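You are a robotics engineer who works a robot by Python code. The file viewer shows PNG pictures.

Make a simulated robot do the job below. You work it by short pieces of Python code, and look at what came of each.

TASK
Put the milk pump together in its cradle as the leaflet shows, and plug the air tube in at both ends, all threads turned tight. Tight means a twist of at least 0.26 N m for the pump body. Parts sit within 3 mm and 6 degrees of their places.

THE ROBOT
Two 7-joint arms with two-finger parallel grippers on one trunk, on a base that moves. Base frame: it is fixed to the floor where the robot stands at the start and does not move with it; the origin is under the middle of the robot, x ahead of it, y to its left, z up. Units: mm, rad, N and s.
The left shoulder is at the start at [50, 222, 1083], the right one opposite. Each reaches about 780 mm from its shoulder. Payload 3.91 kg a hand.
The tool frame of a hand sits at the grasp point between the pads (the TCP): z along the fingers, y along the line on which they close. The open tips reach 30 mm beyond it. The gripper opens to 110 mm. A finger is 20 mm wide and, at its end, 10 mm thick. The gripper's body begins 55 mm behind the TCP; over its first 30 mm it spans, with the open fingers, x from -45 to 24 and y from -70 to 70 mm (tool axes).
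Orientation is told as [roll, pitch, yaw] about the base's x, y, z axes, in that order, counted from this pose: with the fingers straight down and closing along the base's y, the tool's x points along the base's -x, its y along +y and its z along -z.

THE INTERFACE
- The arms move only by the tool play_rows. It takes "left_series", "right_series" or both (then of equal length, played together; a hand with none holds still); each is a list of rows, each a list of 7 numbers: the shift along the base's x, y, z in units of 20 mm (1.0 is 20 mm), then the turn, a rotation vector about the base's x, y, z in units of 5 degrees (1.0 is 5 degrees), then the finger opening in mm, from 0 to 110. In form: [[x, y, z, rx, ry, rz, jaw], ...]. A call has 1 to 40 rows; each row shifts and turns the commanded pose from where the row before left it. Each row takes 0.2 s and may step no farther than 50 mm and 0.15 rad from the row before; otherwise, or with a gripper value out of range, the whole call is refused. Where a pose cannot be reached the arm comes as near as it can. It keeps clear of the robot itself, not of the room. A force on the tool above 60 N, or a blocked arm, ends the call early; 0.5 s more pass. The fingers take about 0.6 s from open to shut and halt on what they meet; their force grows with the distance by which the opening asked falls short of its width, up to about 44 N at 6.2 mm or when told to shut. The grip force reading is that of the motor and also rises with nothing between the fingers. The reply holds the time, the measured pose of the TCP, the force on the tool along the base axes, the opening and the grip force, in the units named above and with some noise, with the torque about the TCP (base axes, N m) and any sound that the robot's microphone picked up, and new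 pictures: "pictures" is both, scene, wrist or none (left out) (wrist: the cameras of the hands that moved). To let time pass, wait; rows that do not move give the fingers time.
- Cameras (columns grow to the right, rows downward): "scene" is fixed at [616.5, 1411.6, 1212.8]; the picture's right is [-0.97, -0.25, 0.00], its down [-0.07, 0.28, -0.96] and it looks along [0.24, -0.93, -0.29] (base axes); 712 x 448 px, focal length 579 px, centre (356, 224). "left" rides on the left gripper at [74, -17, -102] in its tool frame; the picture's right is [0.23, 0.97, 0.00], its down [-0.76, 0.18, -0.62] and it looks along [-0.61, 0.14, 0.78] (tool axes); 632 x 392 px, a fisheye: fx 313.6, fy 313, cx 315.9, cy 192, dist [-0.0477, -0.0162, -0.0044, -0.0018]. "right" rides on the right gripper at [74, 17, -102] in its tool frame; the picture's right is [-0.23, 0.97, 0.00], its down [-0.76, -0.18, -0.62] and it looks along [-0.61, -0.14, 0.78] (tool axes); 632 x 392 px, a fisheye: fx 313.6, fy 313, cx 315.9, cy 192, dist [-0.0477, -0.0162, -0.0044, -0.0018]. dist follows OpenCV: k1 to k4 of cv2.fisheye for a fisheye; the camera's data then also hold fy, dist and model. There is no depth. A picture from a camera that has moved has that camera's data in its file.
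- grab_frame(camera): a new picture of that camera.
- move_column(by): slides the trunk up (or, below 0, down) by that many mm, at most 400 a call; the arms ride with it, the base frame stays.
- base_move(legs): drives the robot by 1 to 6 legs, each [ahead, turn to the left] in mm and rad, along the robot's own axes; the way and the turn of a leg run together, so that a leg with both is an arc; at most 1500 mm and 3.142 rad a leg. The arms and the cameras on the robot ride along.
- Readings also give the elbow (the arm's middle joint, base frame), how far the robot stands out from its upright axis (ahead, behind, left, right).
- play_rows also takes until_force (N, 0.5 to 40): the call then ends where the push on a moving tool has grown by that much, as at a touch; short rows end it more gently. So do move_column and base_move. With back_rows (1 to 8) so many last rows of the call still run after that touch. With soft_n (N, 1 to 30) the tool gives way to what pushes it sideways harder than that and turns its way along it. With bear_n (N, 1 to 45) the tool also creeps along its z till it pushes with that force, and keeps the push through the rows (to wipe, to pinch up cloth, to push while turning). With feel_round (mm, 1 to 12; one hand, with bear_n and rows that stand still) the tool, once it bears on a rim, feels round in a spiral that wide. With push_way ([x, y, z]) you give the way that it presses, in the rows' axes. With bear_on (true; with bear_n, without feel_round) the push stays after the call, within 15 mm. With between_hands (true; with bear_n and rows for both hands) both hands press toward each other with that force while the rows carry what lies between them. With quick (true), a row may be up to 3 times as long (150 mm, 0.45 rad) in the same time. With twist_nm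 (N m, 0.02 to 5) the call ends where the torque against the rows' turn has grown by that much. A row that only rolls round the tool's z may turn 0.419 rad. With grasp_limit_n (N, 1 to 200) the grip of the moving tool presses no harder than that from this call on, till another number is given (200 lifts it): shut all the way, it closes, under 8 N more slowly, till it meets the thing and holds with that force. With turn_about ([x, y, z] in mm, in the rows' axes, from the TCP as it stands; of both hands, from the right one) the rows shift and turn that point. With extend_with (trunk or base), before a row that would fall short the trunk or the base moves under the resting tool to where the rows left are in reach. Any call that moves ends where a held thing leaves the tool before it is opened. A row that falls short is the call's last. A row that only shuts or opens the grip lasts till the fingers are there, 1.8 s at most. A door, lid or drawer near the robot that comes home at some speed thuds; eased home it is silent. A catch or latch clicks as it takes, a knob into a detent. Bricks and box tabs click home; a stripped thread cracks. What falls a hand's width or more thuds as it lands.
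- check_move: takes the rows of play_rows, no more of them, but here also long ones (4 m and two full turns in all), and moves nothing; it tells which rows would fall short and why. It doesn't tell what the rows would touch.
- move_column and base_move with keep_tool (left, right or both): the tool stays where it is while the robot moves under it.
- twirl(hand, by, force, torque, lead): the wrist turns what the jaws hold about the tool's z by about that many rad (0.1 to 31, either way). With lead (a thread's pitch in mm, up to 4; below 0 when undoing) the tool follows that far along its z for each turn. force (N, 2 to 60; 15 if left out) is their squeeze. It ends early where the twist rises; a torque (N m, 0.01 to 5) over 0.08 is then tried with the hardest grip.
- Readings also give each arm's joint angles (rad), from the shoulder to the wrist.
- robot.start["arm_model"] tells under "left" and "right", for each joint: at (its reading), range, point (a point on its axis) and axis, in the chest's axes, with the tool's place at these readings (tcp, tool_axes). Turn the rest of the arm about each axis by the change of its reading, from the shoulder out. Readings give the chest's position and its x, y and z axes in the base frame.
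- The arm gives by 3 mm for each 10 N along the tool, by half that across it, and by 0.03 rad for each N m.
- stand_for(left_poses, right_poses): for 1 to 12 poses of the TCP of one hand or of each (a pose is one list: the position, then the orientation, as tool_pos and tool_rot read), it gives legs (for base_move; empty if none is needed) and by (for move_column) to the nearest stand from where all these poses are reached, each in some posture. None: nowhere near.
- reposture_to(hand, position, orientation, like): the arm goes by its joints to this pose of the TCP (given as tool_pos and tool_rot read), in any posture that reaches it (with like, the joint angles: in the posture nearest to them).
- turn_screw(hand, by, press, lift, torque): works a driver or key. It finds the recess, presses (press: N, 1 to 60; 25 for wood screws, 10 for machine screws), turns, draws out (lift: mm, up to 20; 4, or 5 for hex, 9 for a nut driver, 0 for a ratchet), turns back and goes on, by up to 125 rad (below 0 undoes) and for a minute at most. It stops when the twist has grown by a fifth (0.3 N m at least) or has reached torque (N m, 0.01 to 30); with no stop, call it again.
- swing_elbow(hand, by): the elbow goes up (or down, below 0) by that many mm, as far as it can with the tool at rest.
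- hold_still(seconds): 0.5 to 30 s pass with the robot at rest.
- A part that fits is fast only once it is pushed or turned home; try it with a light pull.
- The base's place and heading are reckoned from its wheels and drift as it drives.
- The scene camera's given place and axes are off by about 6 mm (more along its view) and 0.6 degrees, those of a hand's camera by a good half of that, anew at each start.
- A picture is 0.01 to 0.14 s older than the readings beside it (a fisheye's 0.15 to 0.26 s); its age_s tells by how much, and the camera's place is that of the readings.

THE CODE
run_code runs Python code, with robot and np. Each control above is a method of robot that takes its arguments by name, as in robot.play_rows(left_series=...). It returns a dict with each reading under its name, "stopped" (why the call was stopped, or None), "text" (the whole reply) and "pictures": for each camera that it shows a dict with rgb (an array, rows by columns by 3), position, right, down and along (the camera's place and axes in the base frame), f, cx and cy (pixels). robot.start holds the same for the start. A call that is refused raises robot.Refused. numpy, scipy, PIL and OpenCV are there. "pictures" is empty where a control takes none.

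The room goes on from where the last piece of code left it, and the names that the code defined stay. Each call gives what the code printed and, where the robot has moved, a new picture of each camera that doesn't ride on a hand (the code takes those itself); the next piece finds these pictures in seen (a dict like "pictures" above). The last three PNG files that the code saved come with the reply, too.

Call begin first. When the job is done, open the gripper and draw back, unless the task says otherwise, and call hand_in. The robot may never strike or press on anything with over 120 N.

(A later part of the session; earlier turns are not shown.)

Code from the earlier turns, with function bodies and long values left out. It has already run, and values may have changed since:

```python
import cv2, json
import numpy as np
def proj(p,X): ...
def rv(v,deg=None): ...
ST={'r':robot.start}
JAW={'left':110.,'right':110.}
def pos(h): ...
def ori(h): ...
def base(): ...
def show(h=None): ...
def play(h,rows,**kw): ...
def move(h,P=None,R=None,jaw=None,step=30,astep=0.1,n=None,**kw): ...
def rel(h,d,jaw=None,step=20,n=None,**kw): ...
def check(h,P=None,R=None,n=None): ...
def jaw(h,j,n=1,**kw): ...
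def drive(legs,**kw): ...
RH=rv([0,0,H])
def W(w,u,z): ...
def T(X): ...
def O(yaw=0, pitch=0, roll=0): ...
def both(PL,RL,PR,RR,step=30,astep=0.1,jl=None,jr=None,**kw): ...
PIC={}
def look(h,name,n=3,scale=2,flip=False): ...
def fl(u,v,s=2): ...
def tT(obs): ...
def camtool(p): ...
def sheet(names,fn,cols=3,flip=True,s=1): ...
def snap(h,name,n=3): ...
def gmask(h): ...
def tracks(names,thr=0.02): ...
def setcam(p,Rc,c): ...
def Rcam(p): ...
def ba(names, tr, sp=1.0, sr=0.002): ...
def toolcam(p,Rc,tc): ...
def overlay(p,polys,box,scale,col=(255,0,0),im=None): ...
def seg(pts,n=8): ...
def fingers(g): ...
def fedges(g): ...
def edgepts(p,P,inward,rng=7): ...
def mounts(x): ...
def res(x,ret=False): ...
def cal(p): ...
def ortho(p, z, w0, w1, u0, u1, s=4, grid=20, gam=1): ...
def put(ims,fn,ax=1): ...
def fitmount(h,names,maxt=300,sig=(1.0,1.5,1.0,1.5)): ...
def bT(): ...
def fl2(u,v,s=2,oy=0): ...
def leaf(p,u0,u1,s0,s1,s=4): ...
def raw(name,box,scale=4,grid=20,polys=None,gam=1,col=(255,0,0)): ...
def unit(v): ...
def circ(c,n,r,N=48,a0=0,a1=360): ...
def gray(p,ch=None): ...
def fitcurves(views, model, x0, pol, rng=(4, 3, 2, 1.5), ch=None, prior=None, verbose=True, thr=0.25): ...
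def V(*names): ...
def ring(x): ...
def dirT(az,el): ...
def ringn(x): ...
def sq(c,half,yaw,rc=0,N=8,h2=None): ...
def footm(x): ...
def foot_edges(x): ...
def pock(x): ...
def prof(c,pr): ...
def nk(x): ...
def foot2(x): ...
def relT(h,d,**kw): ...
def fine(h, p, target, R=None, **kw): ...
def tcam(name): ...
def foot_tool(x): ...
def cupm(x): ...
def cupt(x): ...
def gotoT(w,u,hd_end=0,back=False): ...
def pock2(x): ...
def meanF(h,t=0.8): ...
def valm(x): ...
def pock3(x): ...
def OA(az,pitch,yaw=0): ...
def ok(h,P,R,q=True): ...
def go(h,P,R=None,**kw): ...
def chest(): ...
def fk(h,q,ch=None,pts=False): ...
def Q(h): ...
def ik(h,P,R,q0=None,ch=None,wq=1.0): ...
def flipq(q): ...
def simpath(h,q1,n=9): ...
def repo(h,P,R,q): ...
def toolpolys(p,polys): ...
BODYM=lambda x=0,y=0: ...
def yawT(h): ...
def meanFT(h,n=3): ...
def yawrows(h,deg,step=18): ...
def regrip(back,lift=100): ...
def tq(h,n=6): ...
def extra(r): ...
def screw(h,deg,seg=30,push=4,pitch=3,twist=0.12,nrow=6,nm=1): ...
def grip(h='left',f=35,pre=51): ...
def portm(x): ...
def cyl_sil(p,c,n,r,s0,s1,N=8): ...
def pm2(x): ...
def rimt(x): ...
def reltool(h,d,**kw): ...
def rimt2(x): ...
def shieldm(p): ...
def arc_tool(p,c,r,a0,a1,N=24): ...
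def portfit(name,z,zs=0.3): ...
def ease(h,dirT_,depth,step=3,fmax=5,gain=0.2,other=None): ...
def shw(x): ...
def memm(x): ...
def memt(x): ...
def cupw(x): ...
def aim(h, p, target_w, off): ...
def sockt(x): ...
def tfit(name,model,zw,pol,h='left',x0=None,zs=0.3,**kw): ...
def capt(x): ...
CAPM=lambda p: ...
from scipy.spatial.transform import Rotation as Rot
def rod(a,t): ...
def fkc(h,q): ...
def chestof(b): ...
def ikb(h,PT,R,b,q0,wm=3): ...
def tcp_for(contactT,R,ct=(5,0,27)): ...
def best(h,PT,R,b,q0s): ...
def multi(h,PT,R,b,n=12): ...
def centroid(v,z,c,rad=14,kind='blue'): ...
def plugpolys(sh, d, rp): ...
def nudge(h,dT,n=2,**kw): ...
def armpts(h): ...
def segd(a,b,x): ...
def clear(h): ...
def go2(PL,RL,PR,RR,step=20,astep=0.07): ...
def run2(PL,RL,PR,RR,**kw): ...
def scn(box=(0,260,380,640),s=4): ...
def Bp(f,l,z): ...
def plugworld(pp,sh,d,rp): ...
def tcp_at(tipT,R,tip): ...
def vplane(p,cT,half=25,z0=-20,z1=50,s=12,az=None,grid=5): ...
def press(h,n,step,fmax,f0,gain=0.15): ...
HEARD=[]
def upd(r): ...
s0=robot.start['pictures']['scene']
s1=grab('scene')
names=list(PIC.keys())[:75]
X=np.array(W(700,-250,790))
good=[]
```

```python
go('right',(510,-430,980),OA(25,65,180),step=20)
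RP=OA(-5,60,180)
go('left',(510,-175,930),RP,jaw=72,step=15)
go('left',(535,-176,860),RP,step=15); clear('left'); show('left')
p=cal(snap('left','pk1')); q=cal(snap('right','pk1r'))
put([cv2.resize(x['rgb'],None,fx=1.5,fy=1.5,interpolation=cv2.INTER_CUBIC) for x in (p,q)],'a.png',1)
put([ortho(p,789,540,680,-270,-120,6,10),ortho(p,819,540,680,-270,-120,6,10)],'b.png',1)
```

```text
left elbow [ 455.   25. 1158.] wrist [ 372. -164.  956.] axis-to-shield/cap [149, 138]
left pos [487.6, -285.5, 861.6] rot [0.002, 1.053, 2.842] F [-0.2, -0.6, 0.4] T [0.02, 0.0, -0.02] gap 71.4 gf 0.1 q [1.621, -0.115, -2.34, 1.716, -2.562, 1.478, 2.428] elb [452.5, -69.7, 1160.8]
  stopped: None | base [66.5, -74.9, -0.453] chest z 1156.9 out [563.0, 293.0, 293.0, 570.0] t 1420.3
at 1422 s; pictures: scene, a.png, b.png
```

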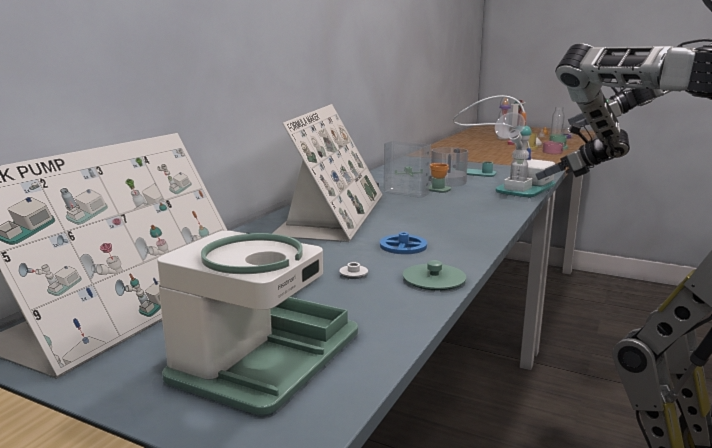

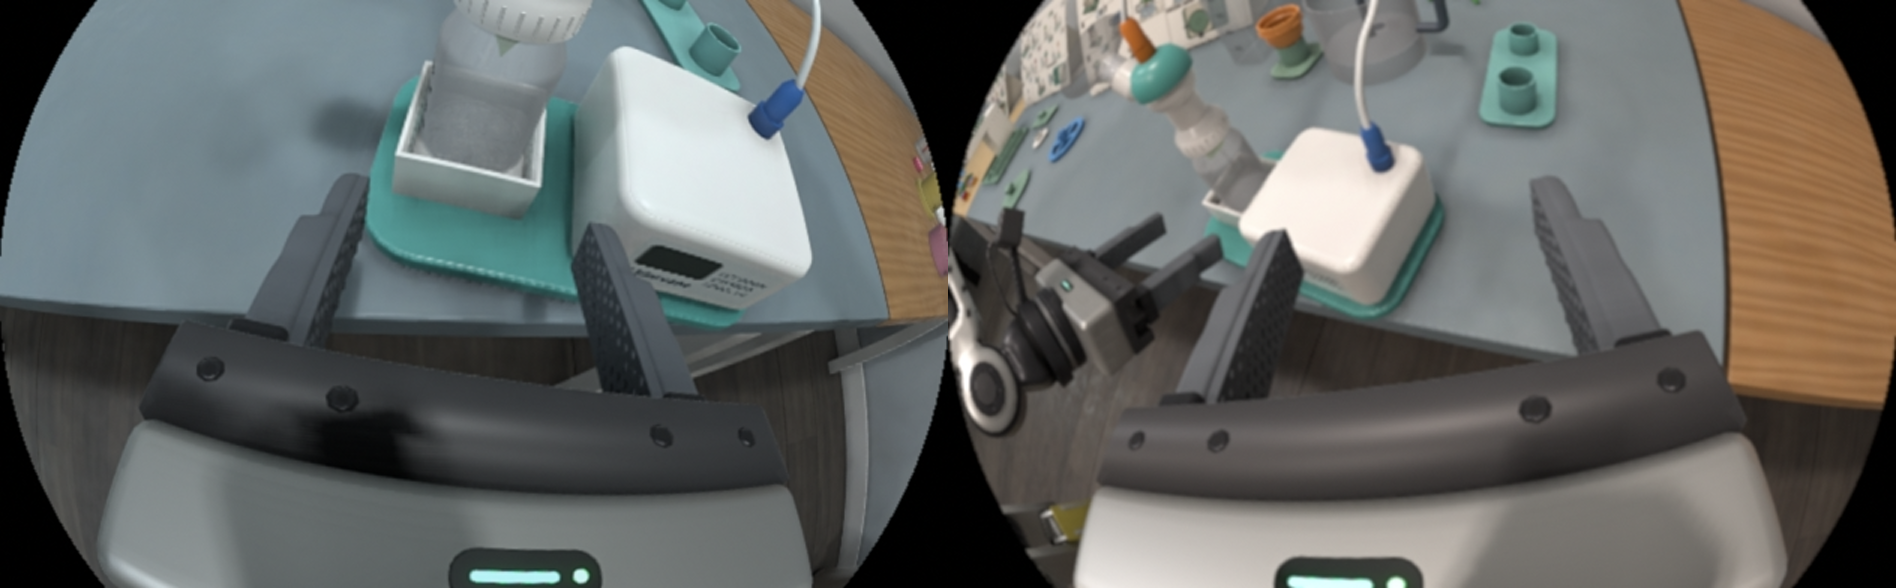

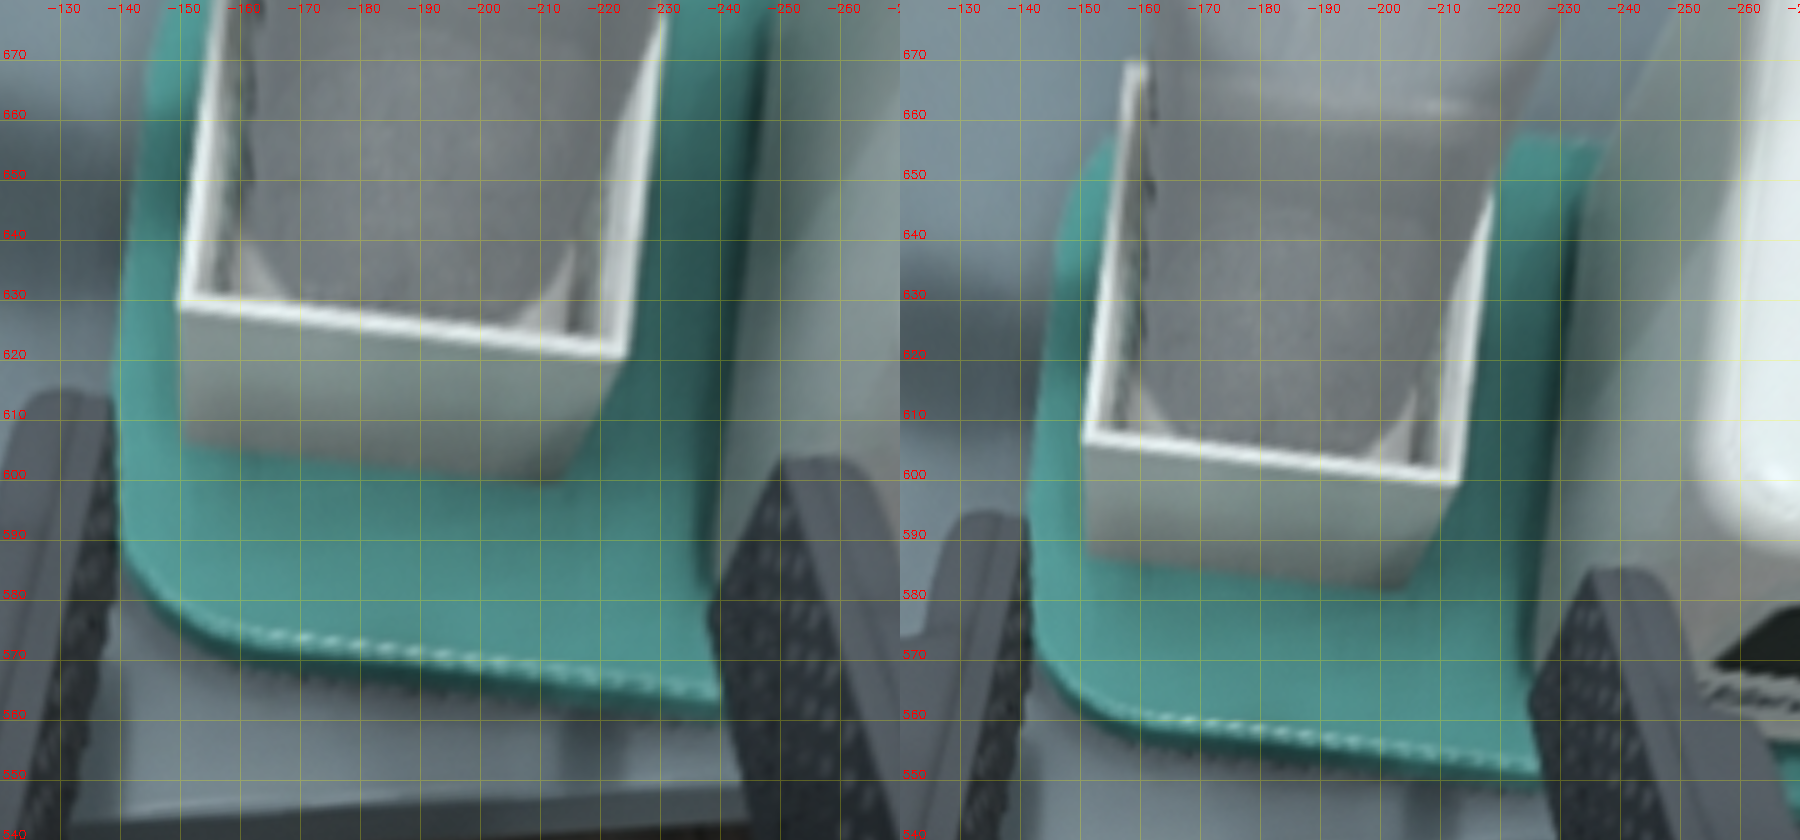

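```python
RP=OA(-6.5,60,180)
go('left',(555,-176.5,835),RP,step=10,until_force=4)
go('left',(570,-178.1,822),RP,step=10,until_force=4)
p=cal(snap('left','pk2')); print(T(p['tp2'])); clear('left')
put([cv2.resize(p['rgb'],None,fx=2,fy=2,interpolation=cv2.INTER_CUBIC)],'a.png',1)
put([ortho(p,819,560,680,-260,-120,7,10)],'b.png',1)
```

```text
[ 571.55 -177.19  822.53]
left elbow [ 456.   31. 1130.] wrist [ 407. -158.  918.] axis-to-shield/cap [147, 136]
at 1425 s; pictures: scene, a.png, b.png
```

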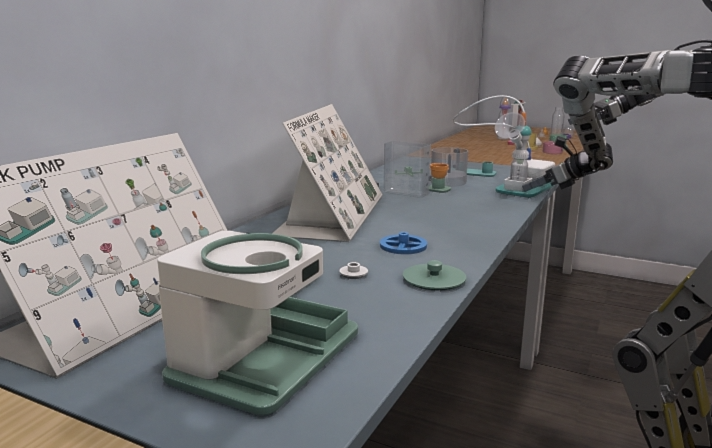

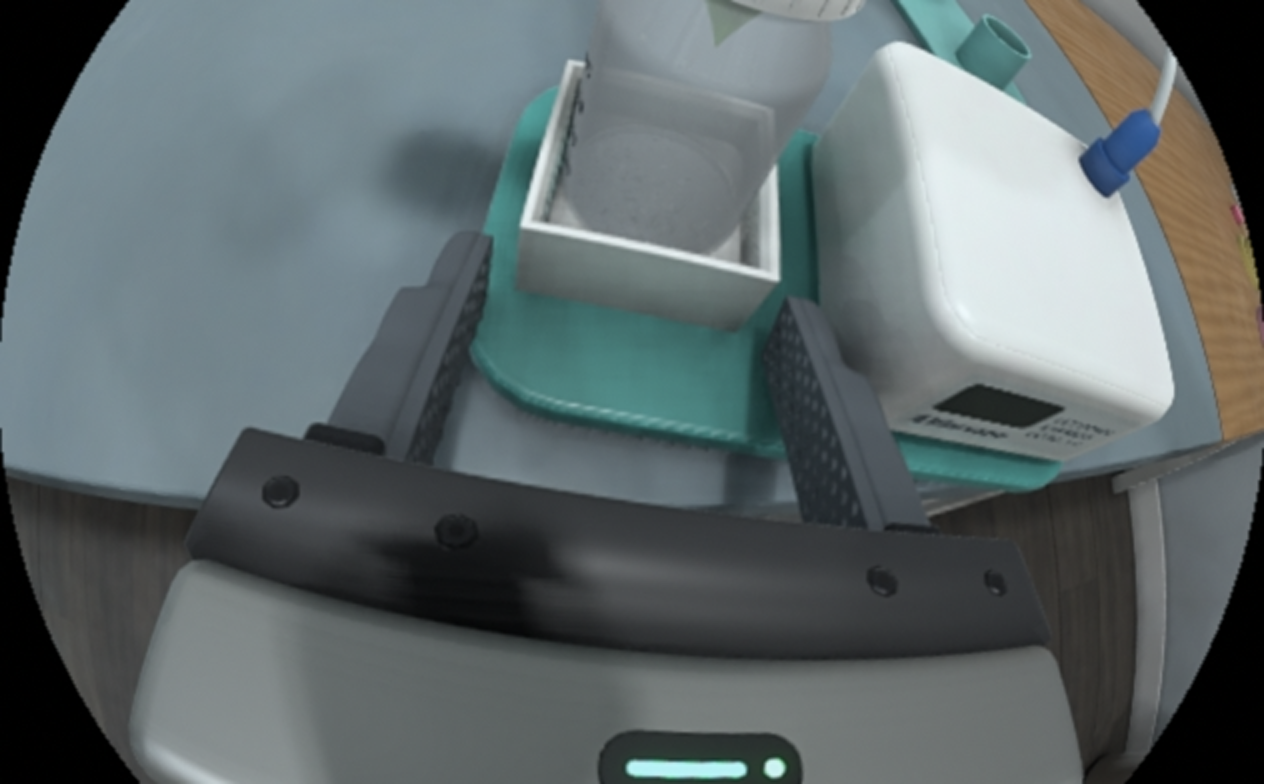

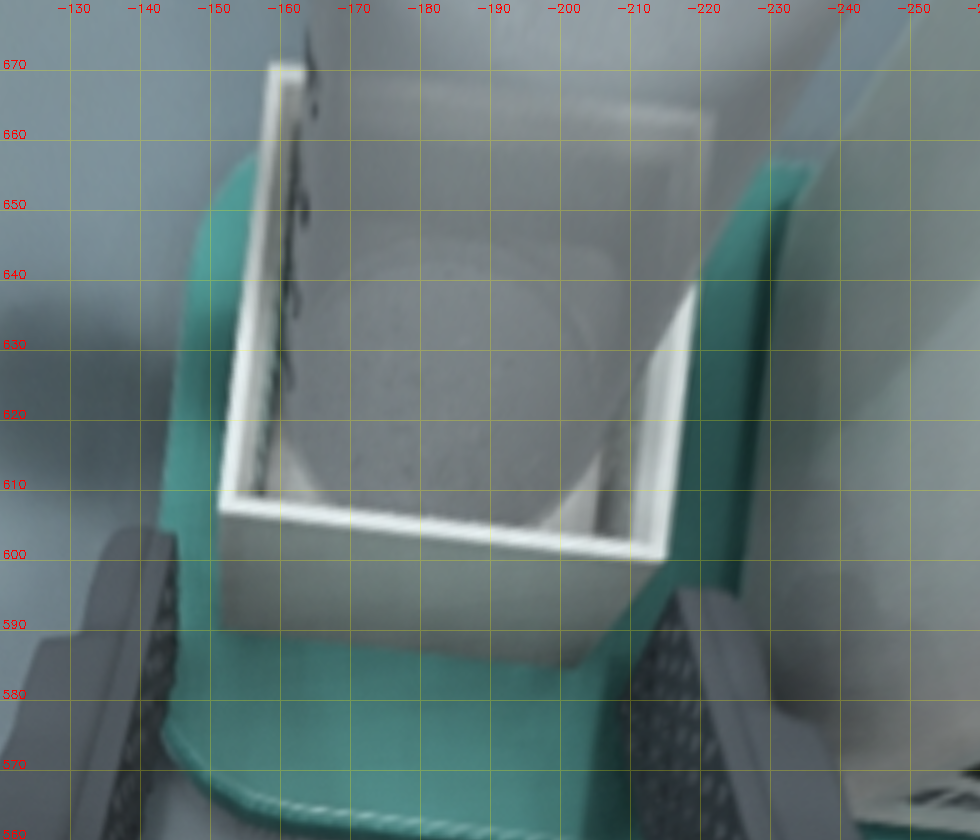

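```python
nudge('left',(0,-1.7,-3.5))
fL0=meanF('left',1.0)
d=RH.T@np.array(dirT(-6.5,0))
for i in range(3):
    nudge('left',d*7.3,n=1,until_force=3); print(ST['r']['stopped'],np.round(T(pos('left')),1),np.round(RH.T@(meanF('left',0.5)-fL0),1))
    if ST['r']['stopped']: break
p=cal(snap('left','pk3'))
put([cv2.resize(p['rgb'],None,fx=2,fy=2,interpolation=cv2.INTER_CUBIC)],'a.png',1)
put([ortho(p,819,560,680,-260,-120,7,10)],'b.png',1)
```

```text
None [ 577.7 -180.3  818.9] [0.3 0.1 0. ]
None [ 584.5 -180.2  818.4] [ 0.   0.5 -0.2]
None [ 590.8 -182.3  820.2] [0.2 0.4 0.1]
at 1432 s; pictures: scene, a.png, b.png
```

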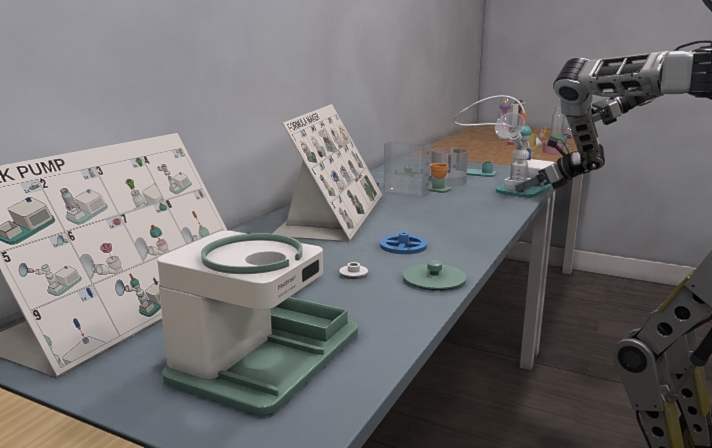

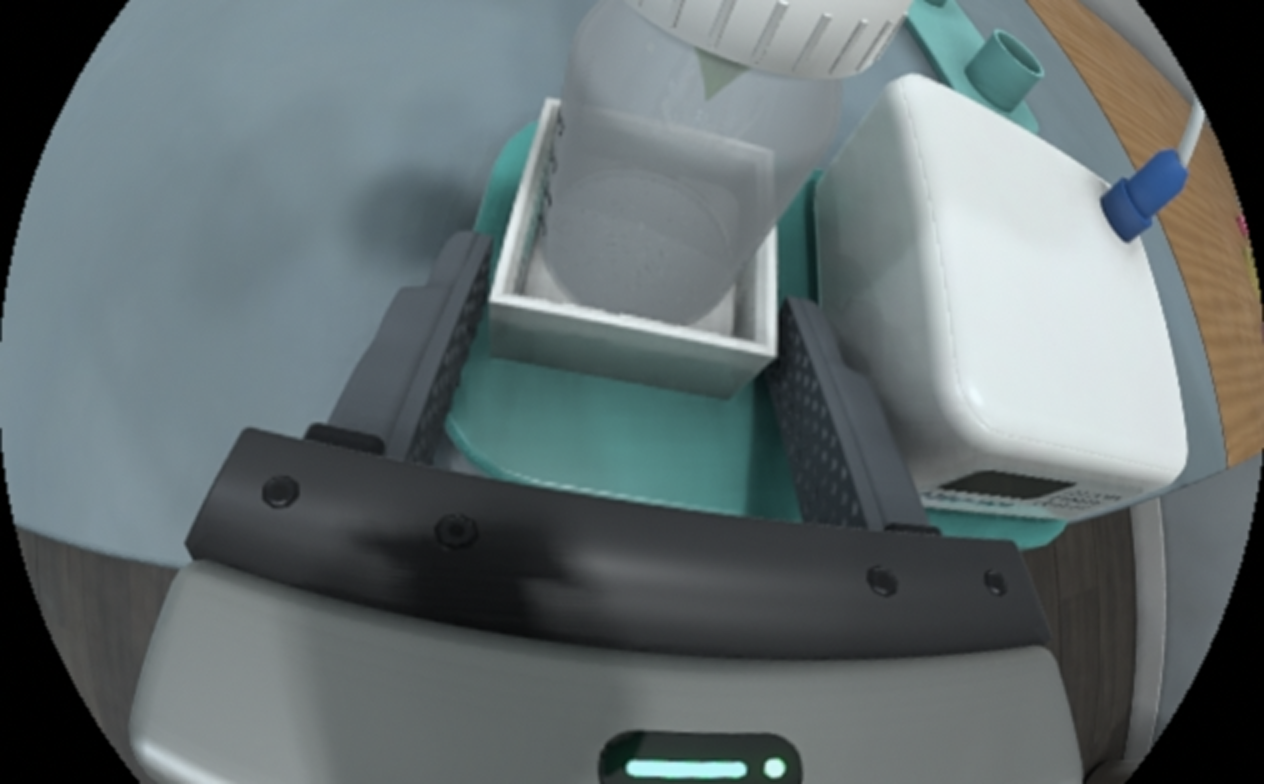

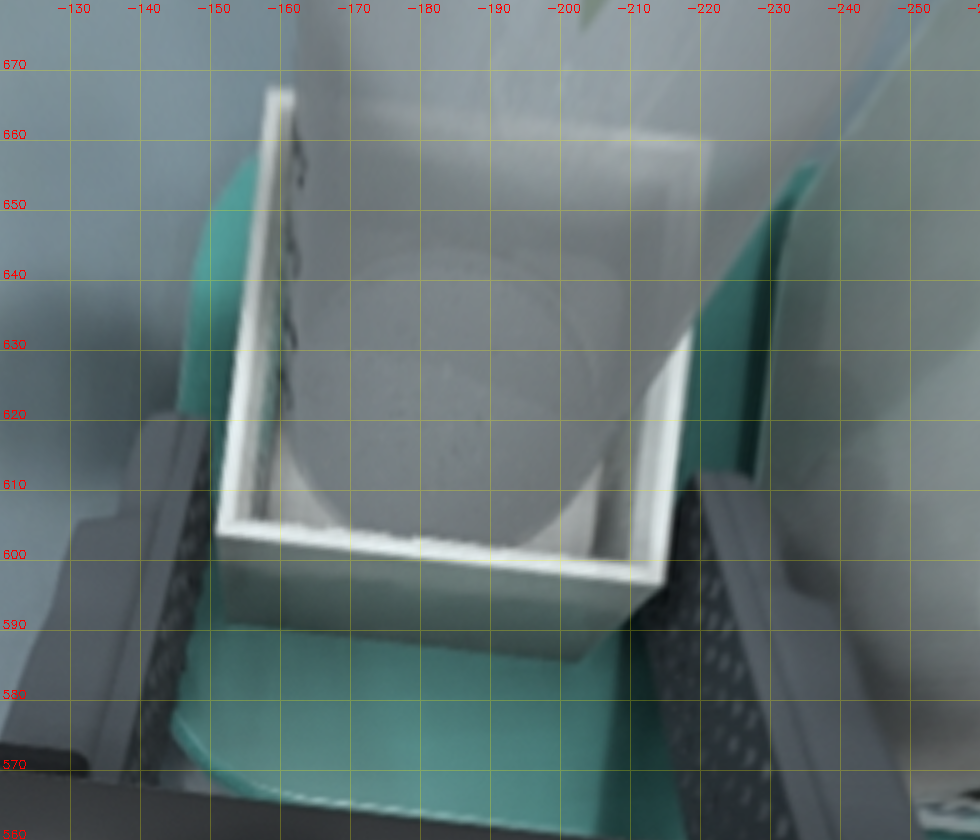

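```python
nudge('left',d*2.5+np.array([0,0,-1.0]),n=1,until_force=3)
r=grip('left',35,68); print(RH.T@(meanF('left')-fL0)); show('left')
P0=T(pos('left')); pk=cal(snap('left','pk4')); pkr=cal(snap('right','pk4r'))
m=np.array([32.2,22.0,0])/39
for i in range(6):
    nudge('left',m*1.0,n=1); f=RH.T@(meanF('left',0.6)-fL0); print(np.round(T(pos('left'))-P0,1),np.round(f,1),ST['r']['left_wrist_torque'])
    if np.linalg.norm(f)>10: break
p=cal(snap('left','pk5')); q=cal(snap('right','pk5r'))
put([raw('pk4r',(140,40,360,230),4),raw('pk5r',(140,40,360,230),4)],'a.png',1)
```

```text
grip (array([0.1 , 3.58, 0.41]), array([-0.05,  0.04, -0.09])) 61.6
[-0.92  3.64  0.47]
left pos [544.0, -300.9, 817.4] rot [0.008, 1.045, 2.825] F [0.7, 4.0, 0.7] T [-0.04, 0.03, -0.12] gap 61.6 gf 34.4 q [1.51, -0.093, -2.402, 1.457, -2.656, 1.269, 2.363] elb [454.7, -61.2, 1125.2]
  stopped: None | base [66.5, -74.9, -0.451] chest z 1156.9 out [564.0, 293.0, 293.0, 569.0] t 1436.3
[0. 0. 0.] [-1.2  2.8  0.2] [-0.01, 0.0, -0.11]
[0. 0. 0.] [-1.6 -0.6  0.1] [-0.02, 0.04, 0.0]
[0. 0. 0.] [-2.8 -2.2 -0.5] [0.02, -0.05, -0.01]
[0.1 0.9 0.8] [-2.  -2.1  0. ] [0.01, -0.07, -0.19]
[0.6 1.1 0.8] [-3.3 -2.  -0.1] [-0.02, -0.07, -0.27]
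[ 0.7  2.1 -0.5] [-4.  -2.1  0. ] [-0.02, -0.09, -0.42]
at 1446 s; pictures: scene, a.png
```

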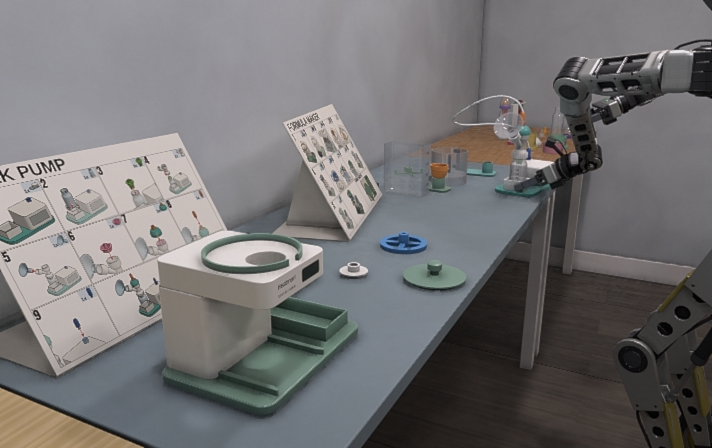

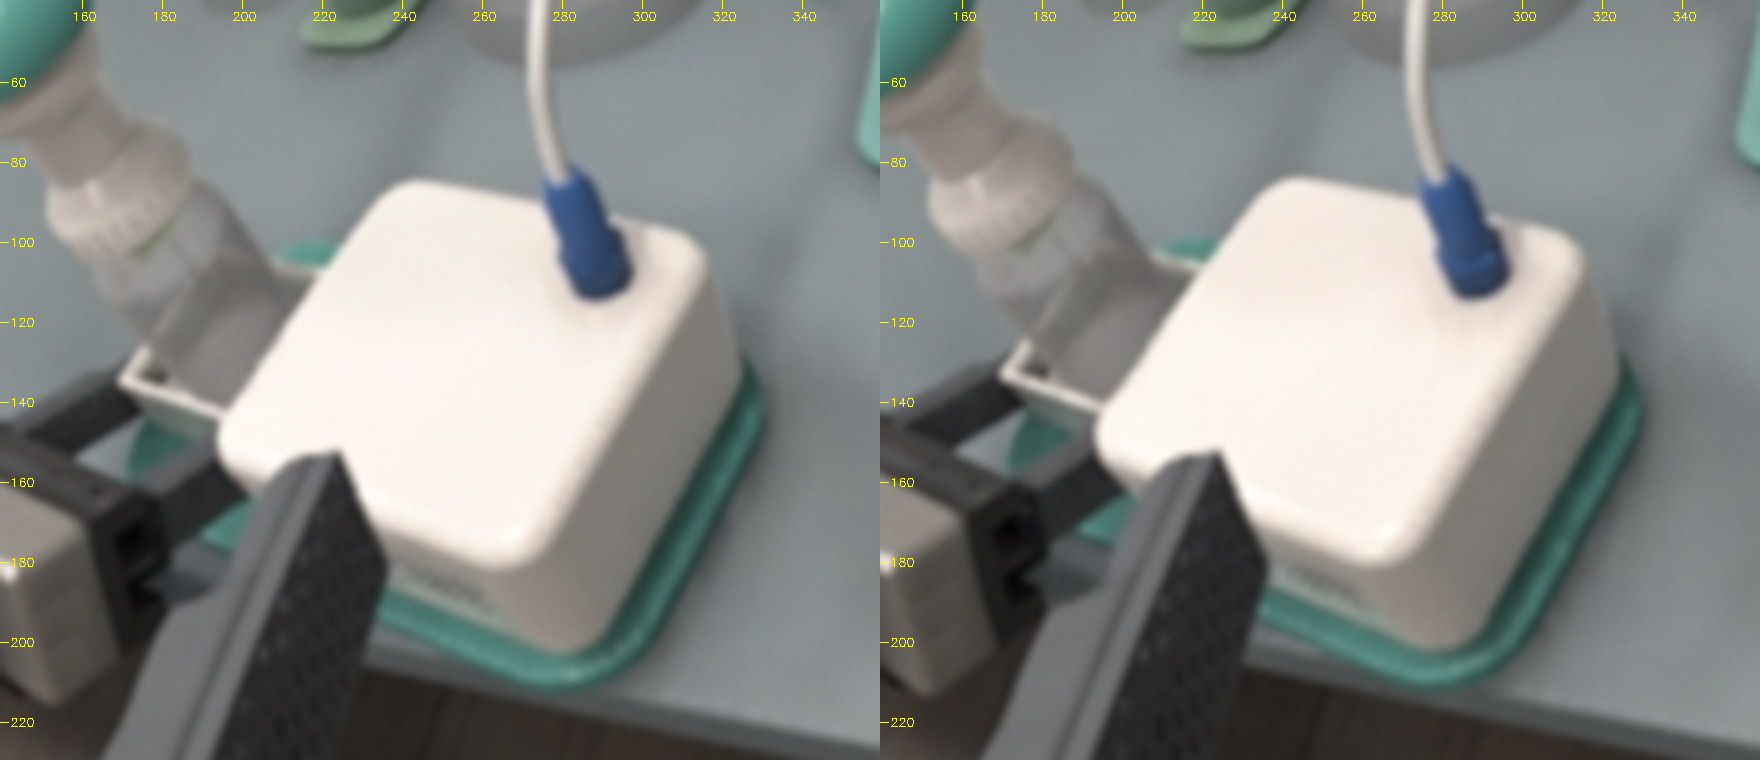

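```python
yaw0=np.degrees(Rot.from_matrix(pk['tR2']@RP.T).as_rotvec()[2])
def slide(dT,deg,n):
    dd=RH@np.array(dT,float)/20/n
    rows=[[float(dd[0]),float(dd[1]),float(dd[2]),0.,0.,deg/5/n,JAW['left']]]*n+[[0,0,0,0,0,0,JAW['left']]]
    upd(robot.play_rows(left_series=rows,until_force=12))
    f=RH.T@(meanF('left',0.6)-fL0)
    print(ST['r']['stopped'],np.round(T(pos('left'))-P0,1),'yaw',round(np.degrees(Rot.from_matrix(ori('left')@RP.T).as_rotvec()[2])-yaw0,1),np.round(f,1),ST['r']['left_wrist_torque'],ST['r']['left_finger_gap'])
    return ST['r']['stopped']
for i in range(4):
    if slide((7.3,4.2,0),1.4,6): break
clear('left')
p=cal(snap('left','pk6')); q=cal(snap('right','pk6r'))
put([cv2.resize(x['rgb'],None,fx=1.5,fy=1.5,interpolation=cv2.INTER_CUBIC) for x in (p,q)],'a.png',1)
put([ortho(pk,819,560,720,-260,-100,5,10),ortho(p,819,560,720,-260,-100,5,10)],'b.png',1)
```

```text
None [7.9 2.9 1.4] yaw -0.2 [-5.4 -3.1  0.1] [-0.13, -0.13, -0.79] 61.6
None [13.9  8.8  1. ] yaw 1.4 [-4.9 -4.5 -0.3] [0.03, -0.02, -0.69] 61.6
None [20.2 11.1  0.5] yaw 1.9 [-5.8 -4.1 -0.4] [-0.08, -0.12, -0.78] 61.6
None [28.  15.1  0.9] yaw 3.8 [-6.5 -4.4 -0.4] [0.1, 0.06, -0.86] 61.8
left elbow [ 458.   41. 1123.] wrist [ 458. -157.  913.] axis-to-shield/cap [120, 113]
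at 1456 s; pictures: scene, a.png, b.png
```

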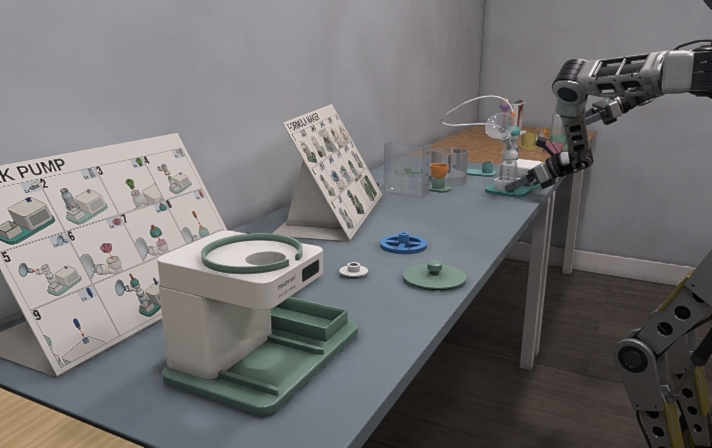

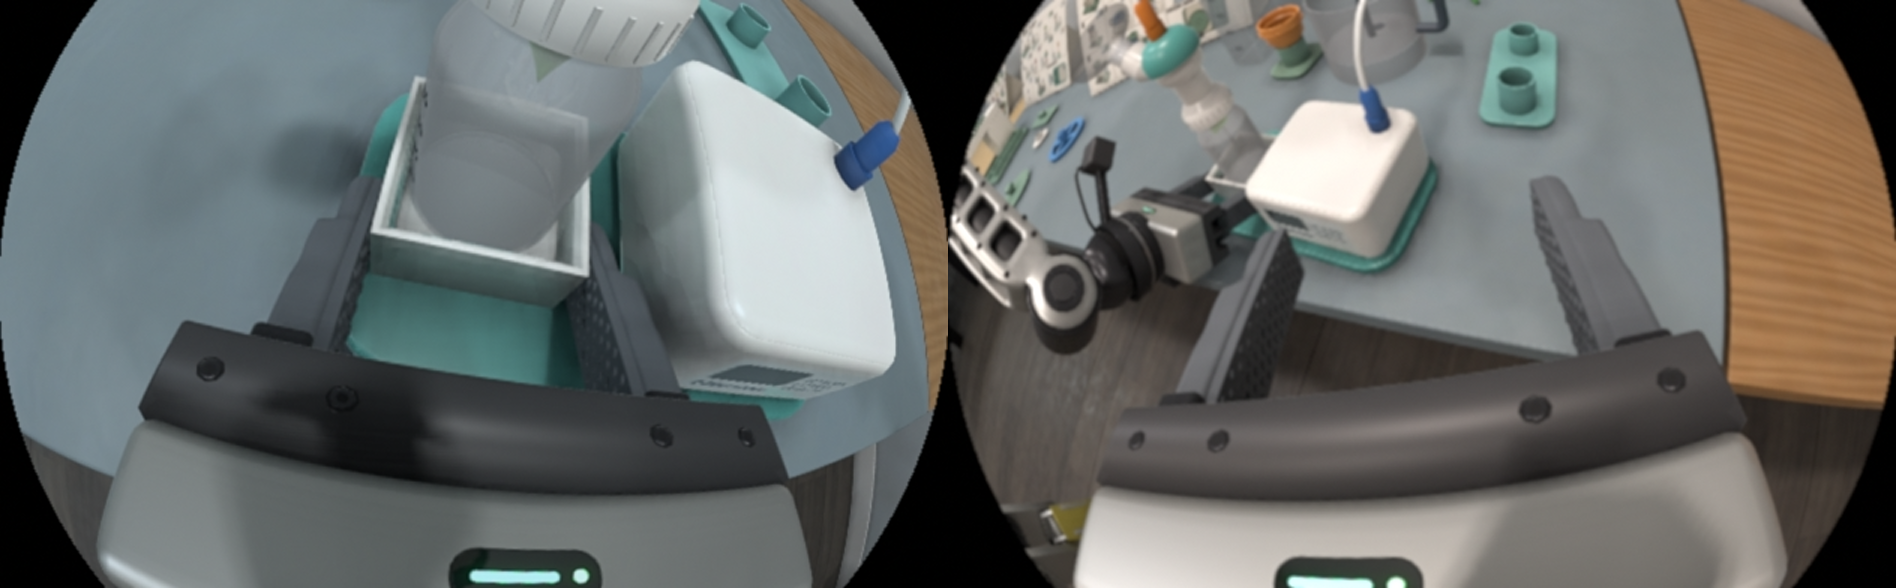

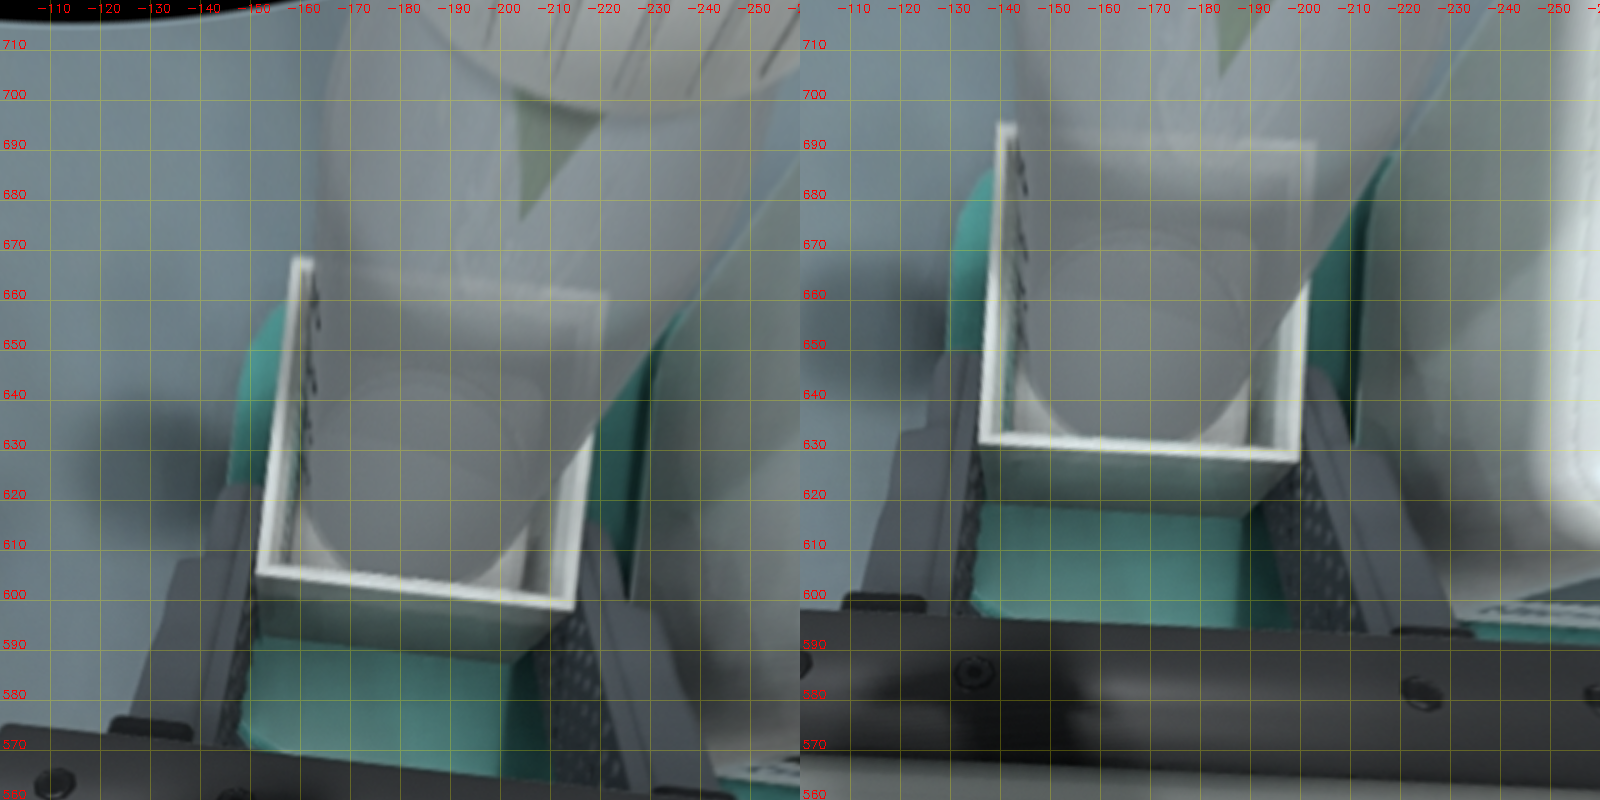

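```python
slide((4.2,3.8,0),1.7,5)
for i in range(5):
    f=RH.T@(meanF('left',0.6)-fL0); tz=np.mean([ST['r']['left_wrist_torque'][2]])
    if np.linalg.norm(f[:2])<1.3 and abs(tz)<0.15: break
    slide((float(np.clip(0.35*f[0],-2,2)),float(np.clip(0.25*f[1],-1.5,1.5)),0),float(np.clip(1.0*tz,-0.7,0.7)),1)
jaw('left',71,4); print(RH.T@(meanF('left')-fL0))
p=cal(snap('left','pk7'))
put([ortho(p,819,580,720,-240,-100,6,10)],'b.png',1)
```

```text
None [31.6 18.2 -0.7] yaw 5.2 [-4.8 -5.6 -0.2] [0.09, 0.1, -0.81] 61.8
None [31.6 18.2 -0.7] yaw 5.2 [-4.2 -3.2  0. ] [-0.04, -0.16, -0.66] 61.8
None [31.6 18.2 -0.7] yaw 5.2 [-1.8 -2.5  0. ] [0.02, 0.0, -0.47] 61.8
None [31.6 18.2 -0.7] yaw 5.2 [-3.3 -1.3 -0.3] [-0.01, -0.07, -0.2] 61.8
None [31.6 18.2 -0.7] yaw 5.2 [-1.8 -1.3  0.1] [0.02, -0.01, 0.02] 61.8
None [31.6 18.2 -0.7] yaw 5.2 [-0.9  0.  -0.3] [-0.01, 0.0, -0.03] 61.8
[ 0.17  0.06 -0.1 ]
at 1470 s; pictures: scene, b.png
```

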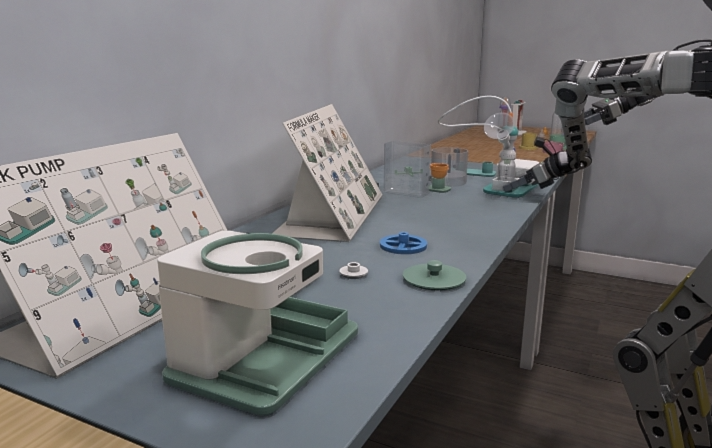

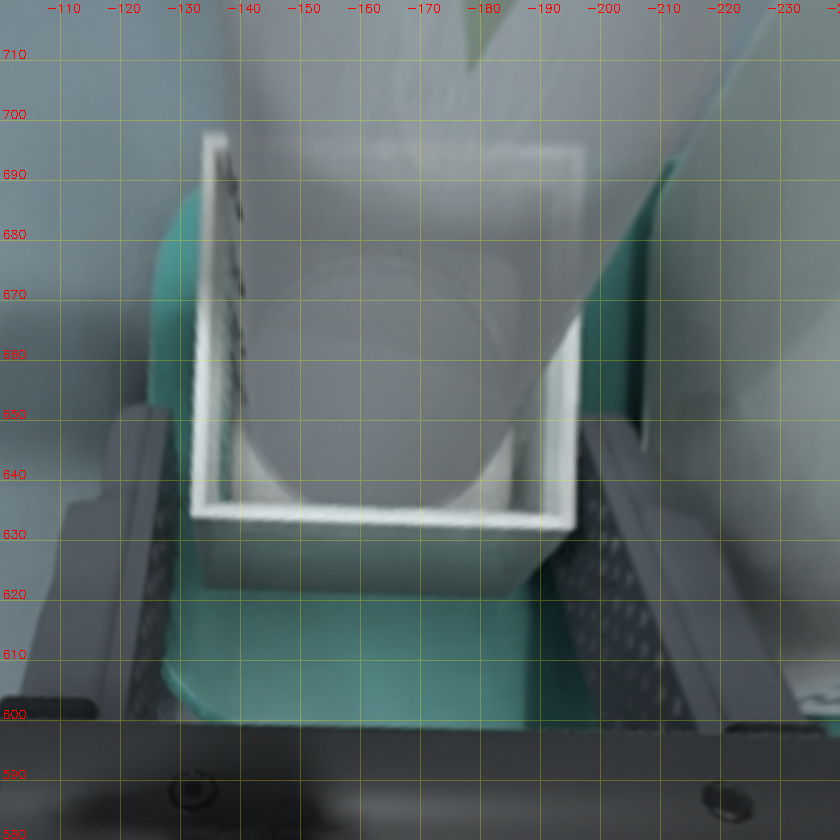

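```python
nudge('left',(0,-1.2,0))
reltool('left',(0,0,-30),step=10,until_force=4); print(ST['r']['stopped'])
reltool('left',(0,0,-50),step=15)
go('left',(500,-130,930),OA(-5,75,180),jaw=100,step=20); clear('left')
go('right',(530,-400,960),OA(40,75,180),jaw=100,step=20); clear('right')
upd(robot.hold_still(seconds=3))
p=cal(snap('left','fin1')); q=cal(snap('right','fin1r'))
put([cv2.resize(x['rgb'],None,fx=1.5,fy=1.5,interpolation=cv2.INTER_CUBIC) for x in (p,q)],'a.png',1)
PC=(664.8,-164.7,900)
put([vplane(p,PC,150,-130,150,3,grid=10),vplane(q,PC,150,-130,150,3,grid=10)],'b.png',1)
put([scn((60,240,400,620),5)],'c.png',1); print(HEARD)
```

```text
None
left elbow [ 459.   33. 1182.] wrist [ 317. -115.  978.] axis-to-shield/cap [150, 166]
right elbow [ 136. -579. 1133.] wrist [ 389. -518. 1009.] axis-to-shield/cap [329, 258]
right dir (T) [-0.23 -0.97  0.  ] elev 27.0
right dir (T) [ 0.86 -0.52  0.  ] elev 24.0
[(1393.4, 'snap')]
at 1481 s; pictures: scene, a.png, b.png, c.png
```

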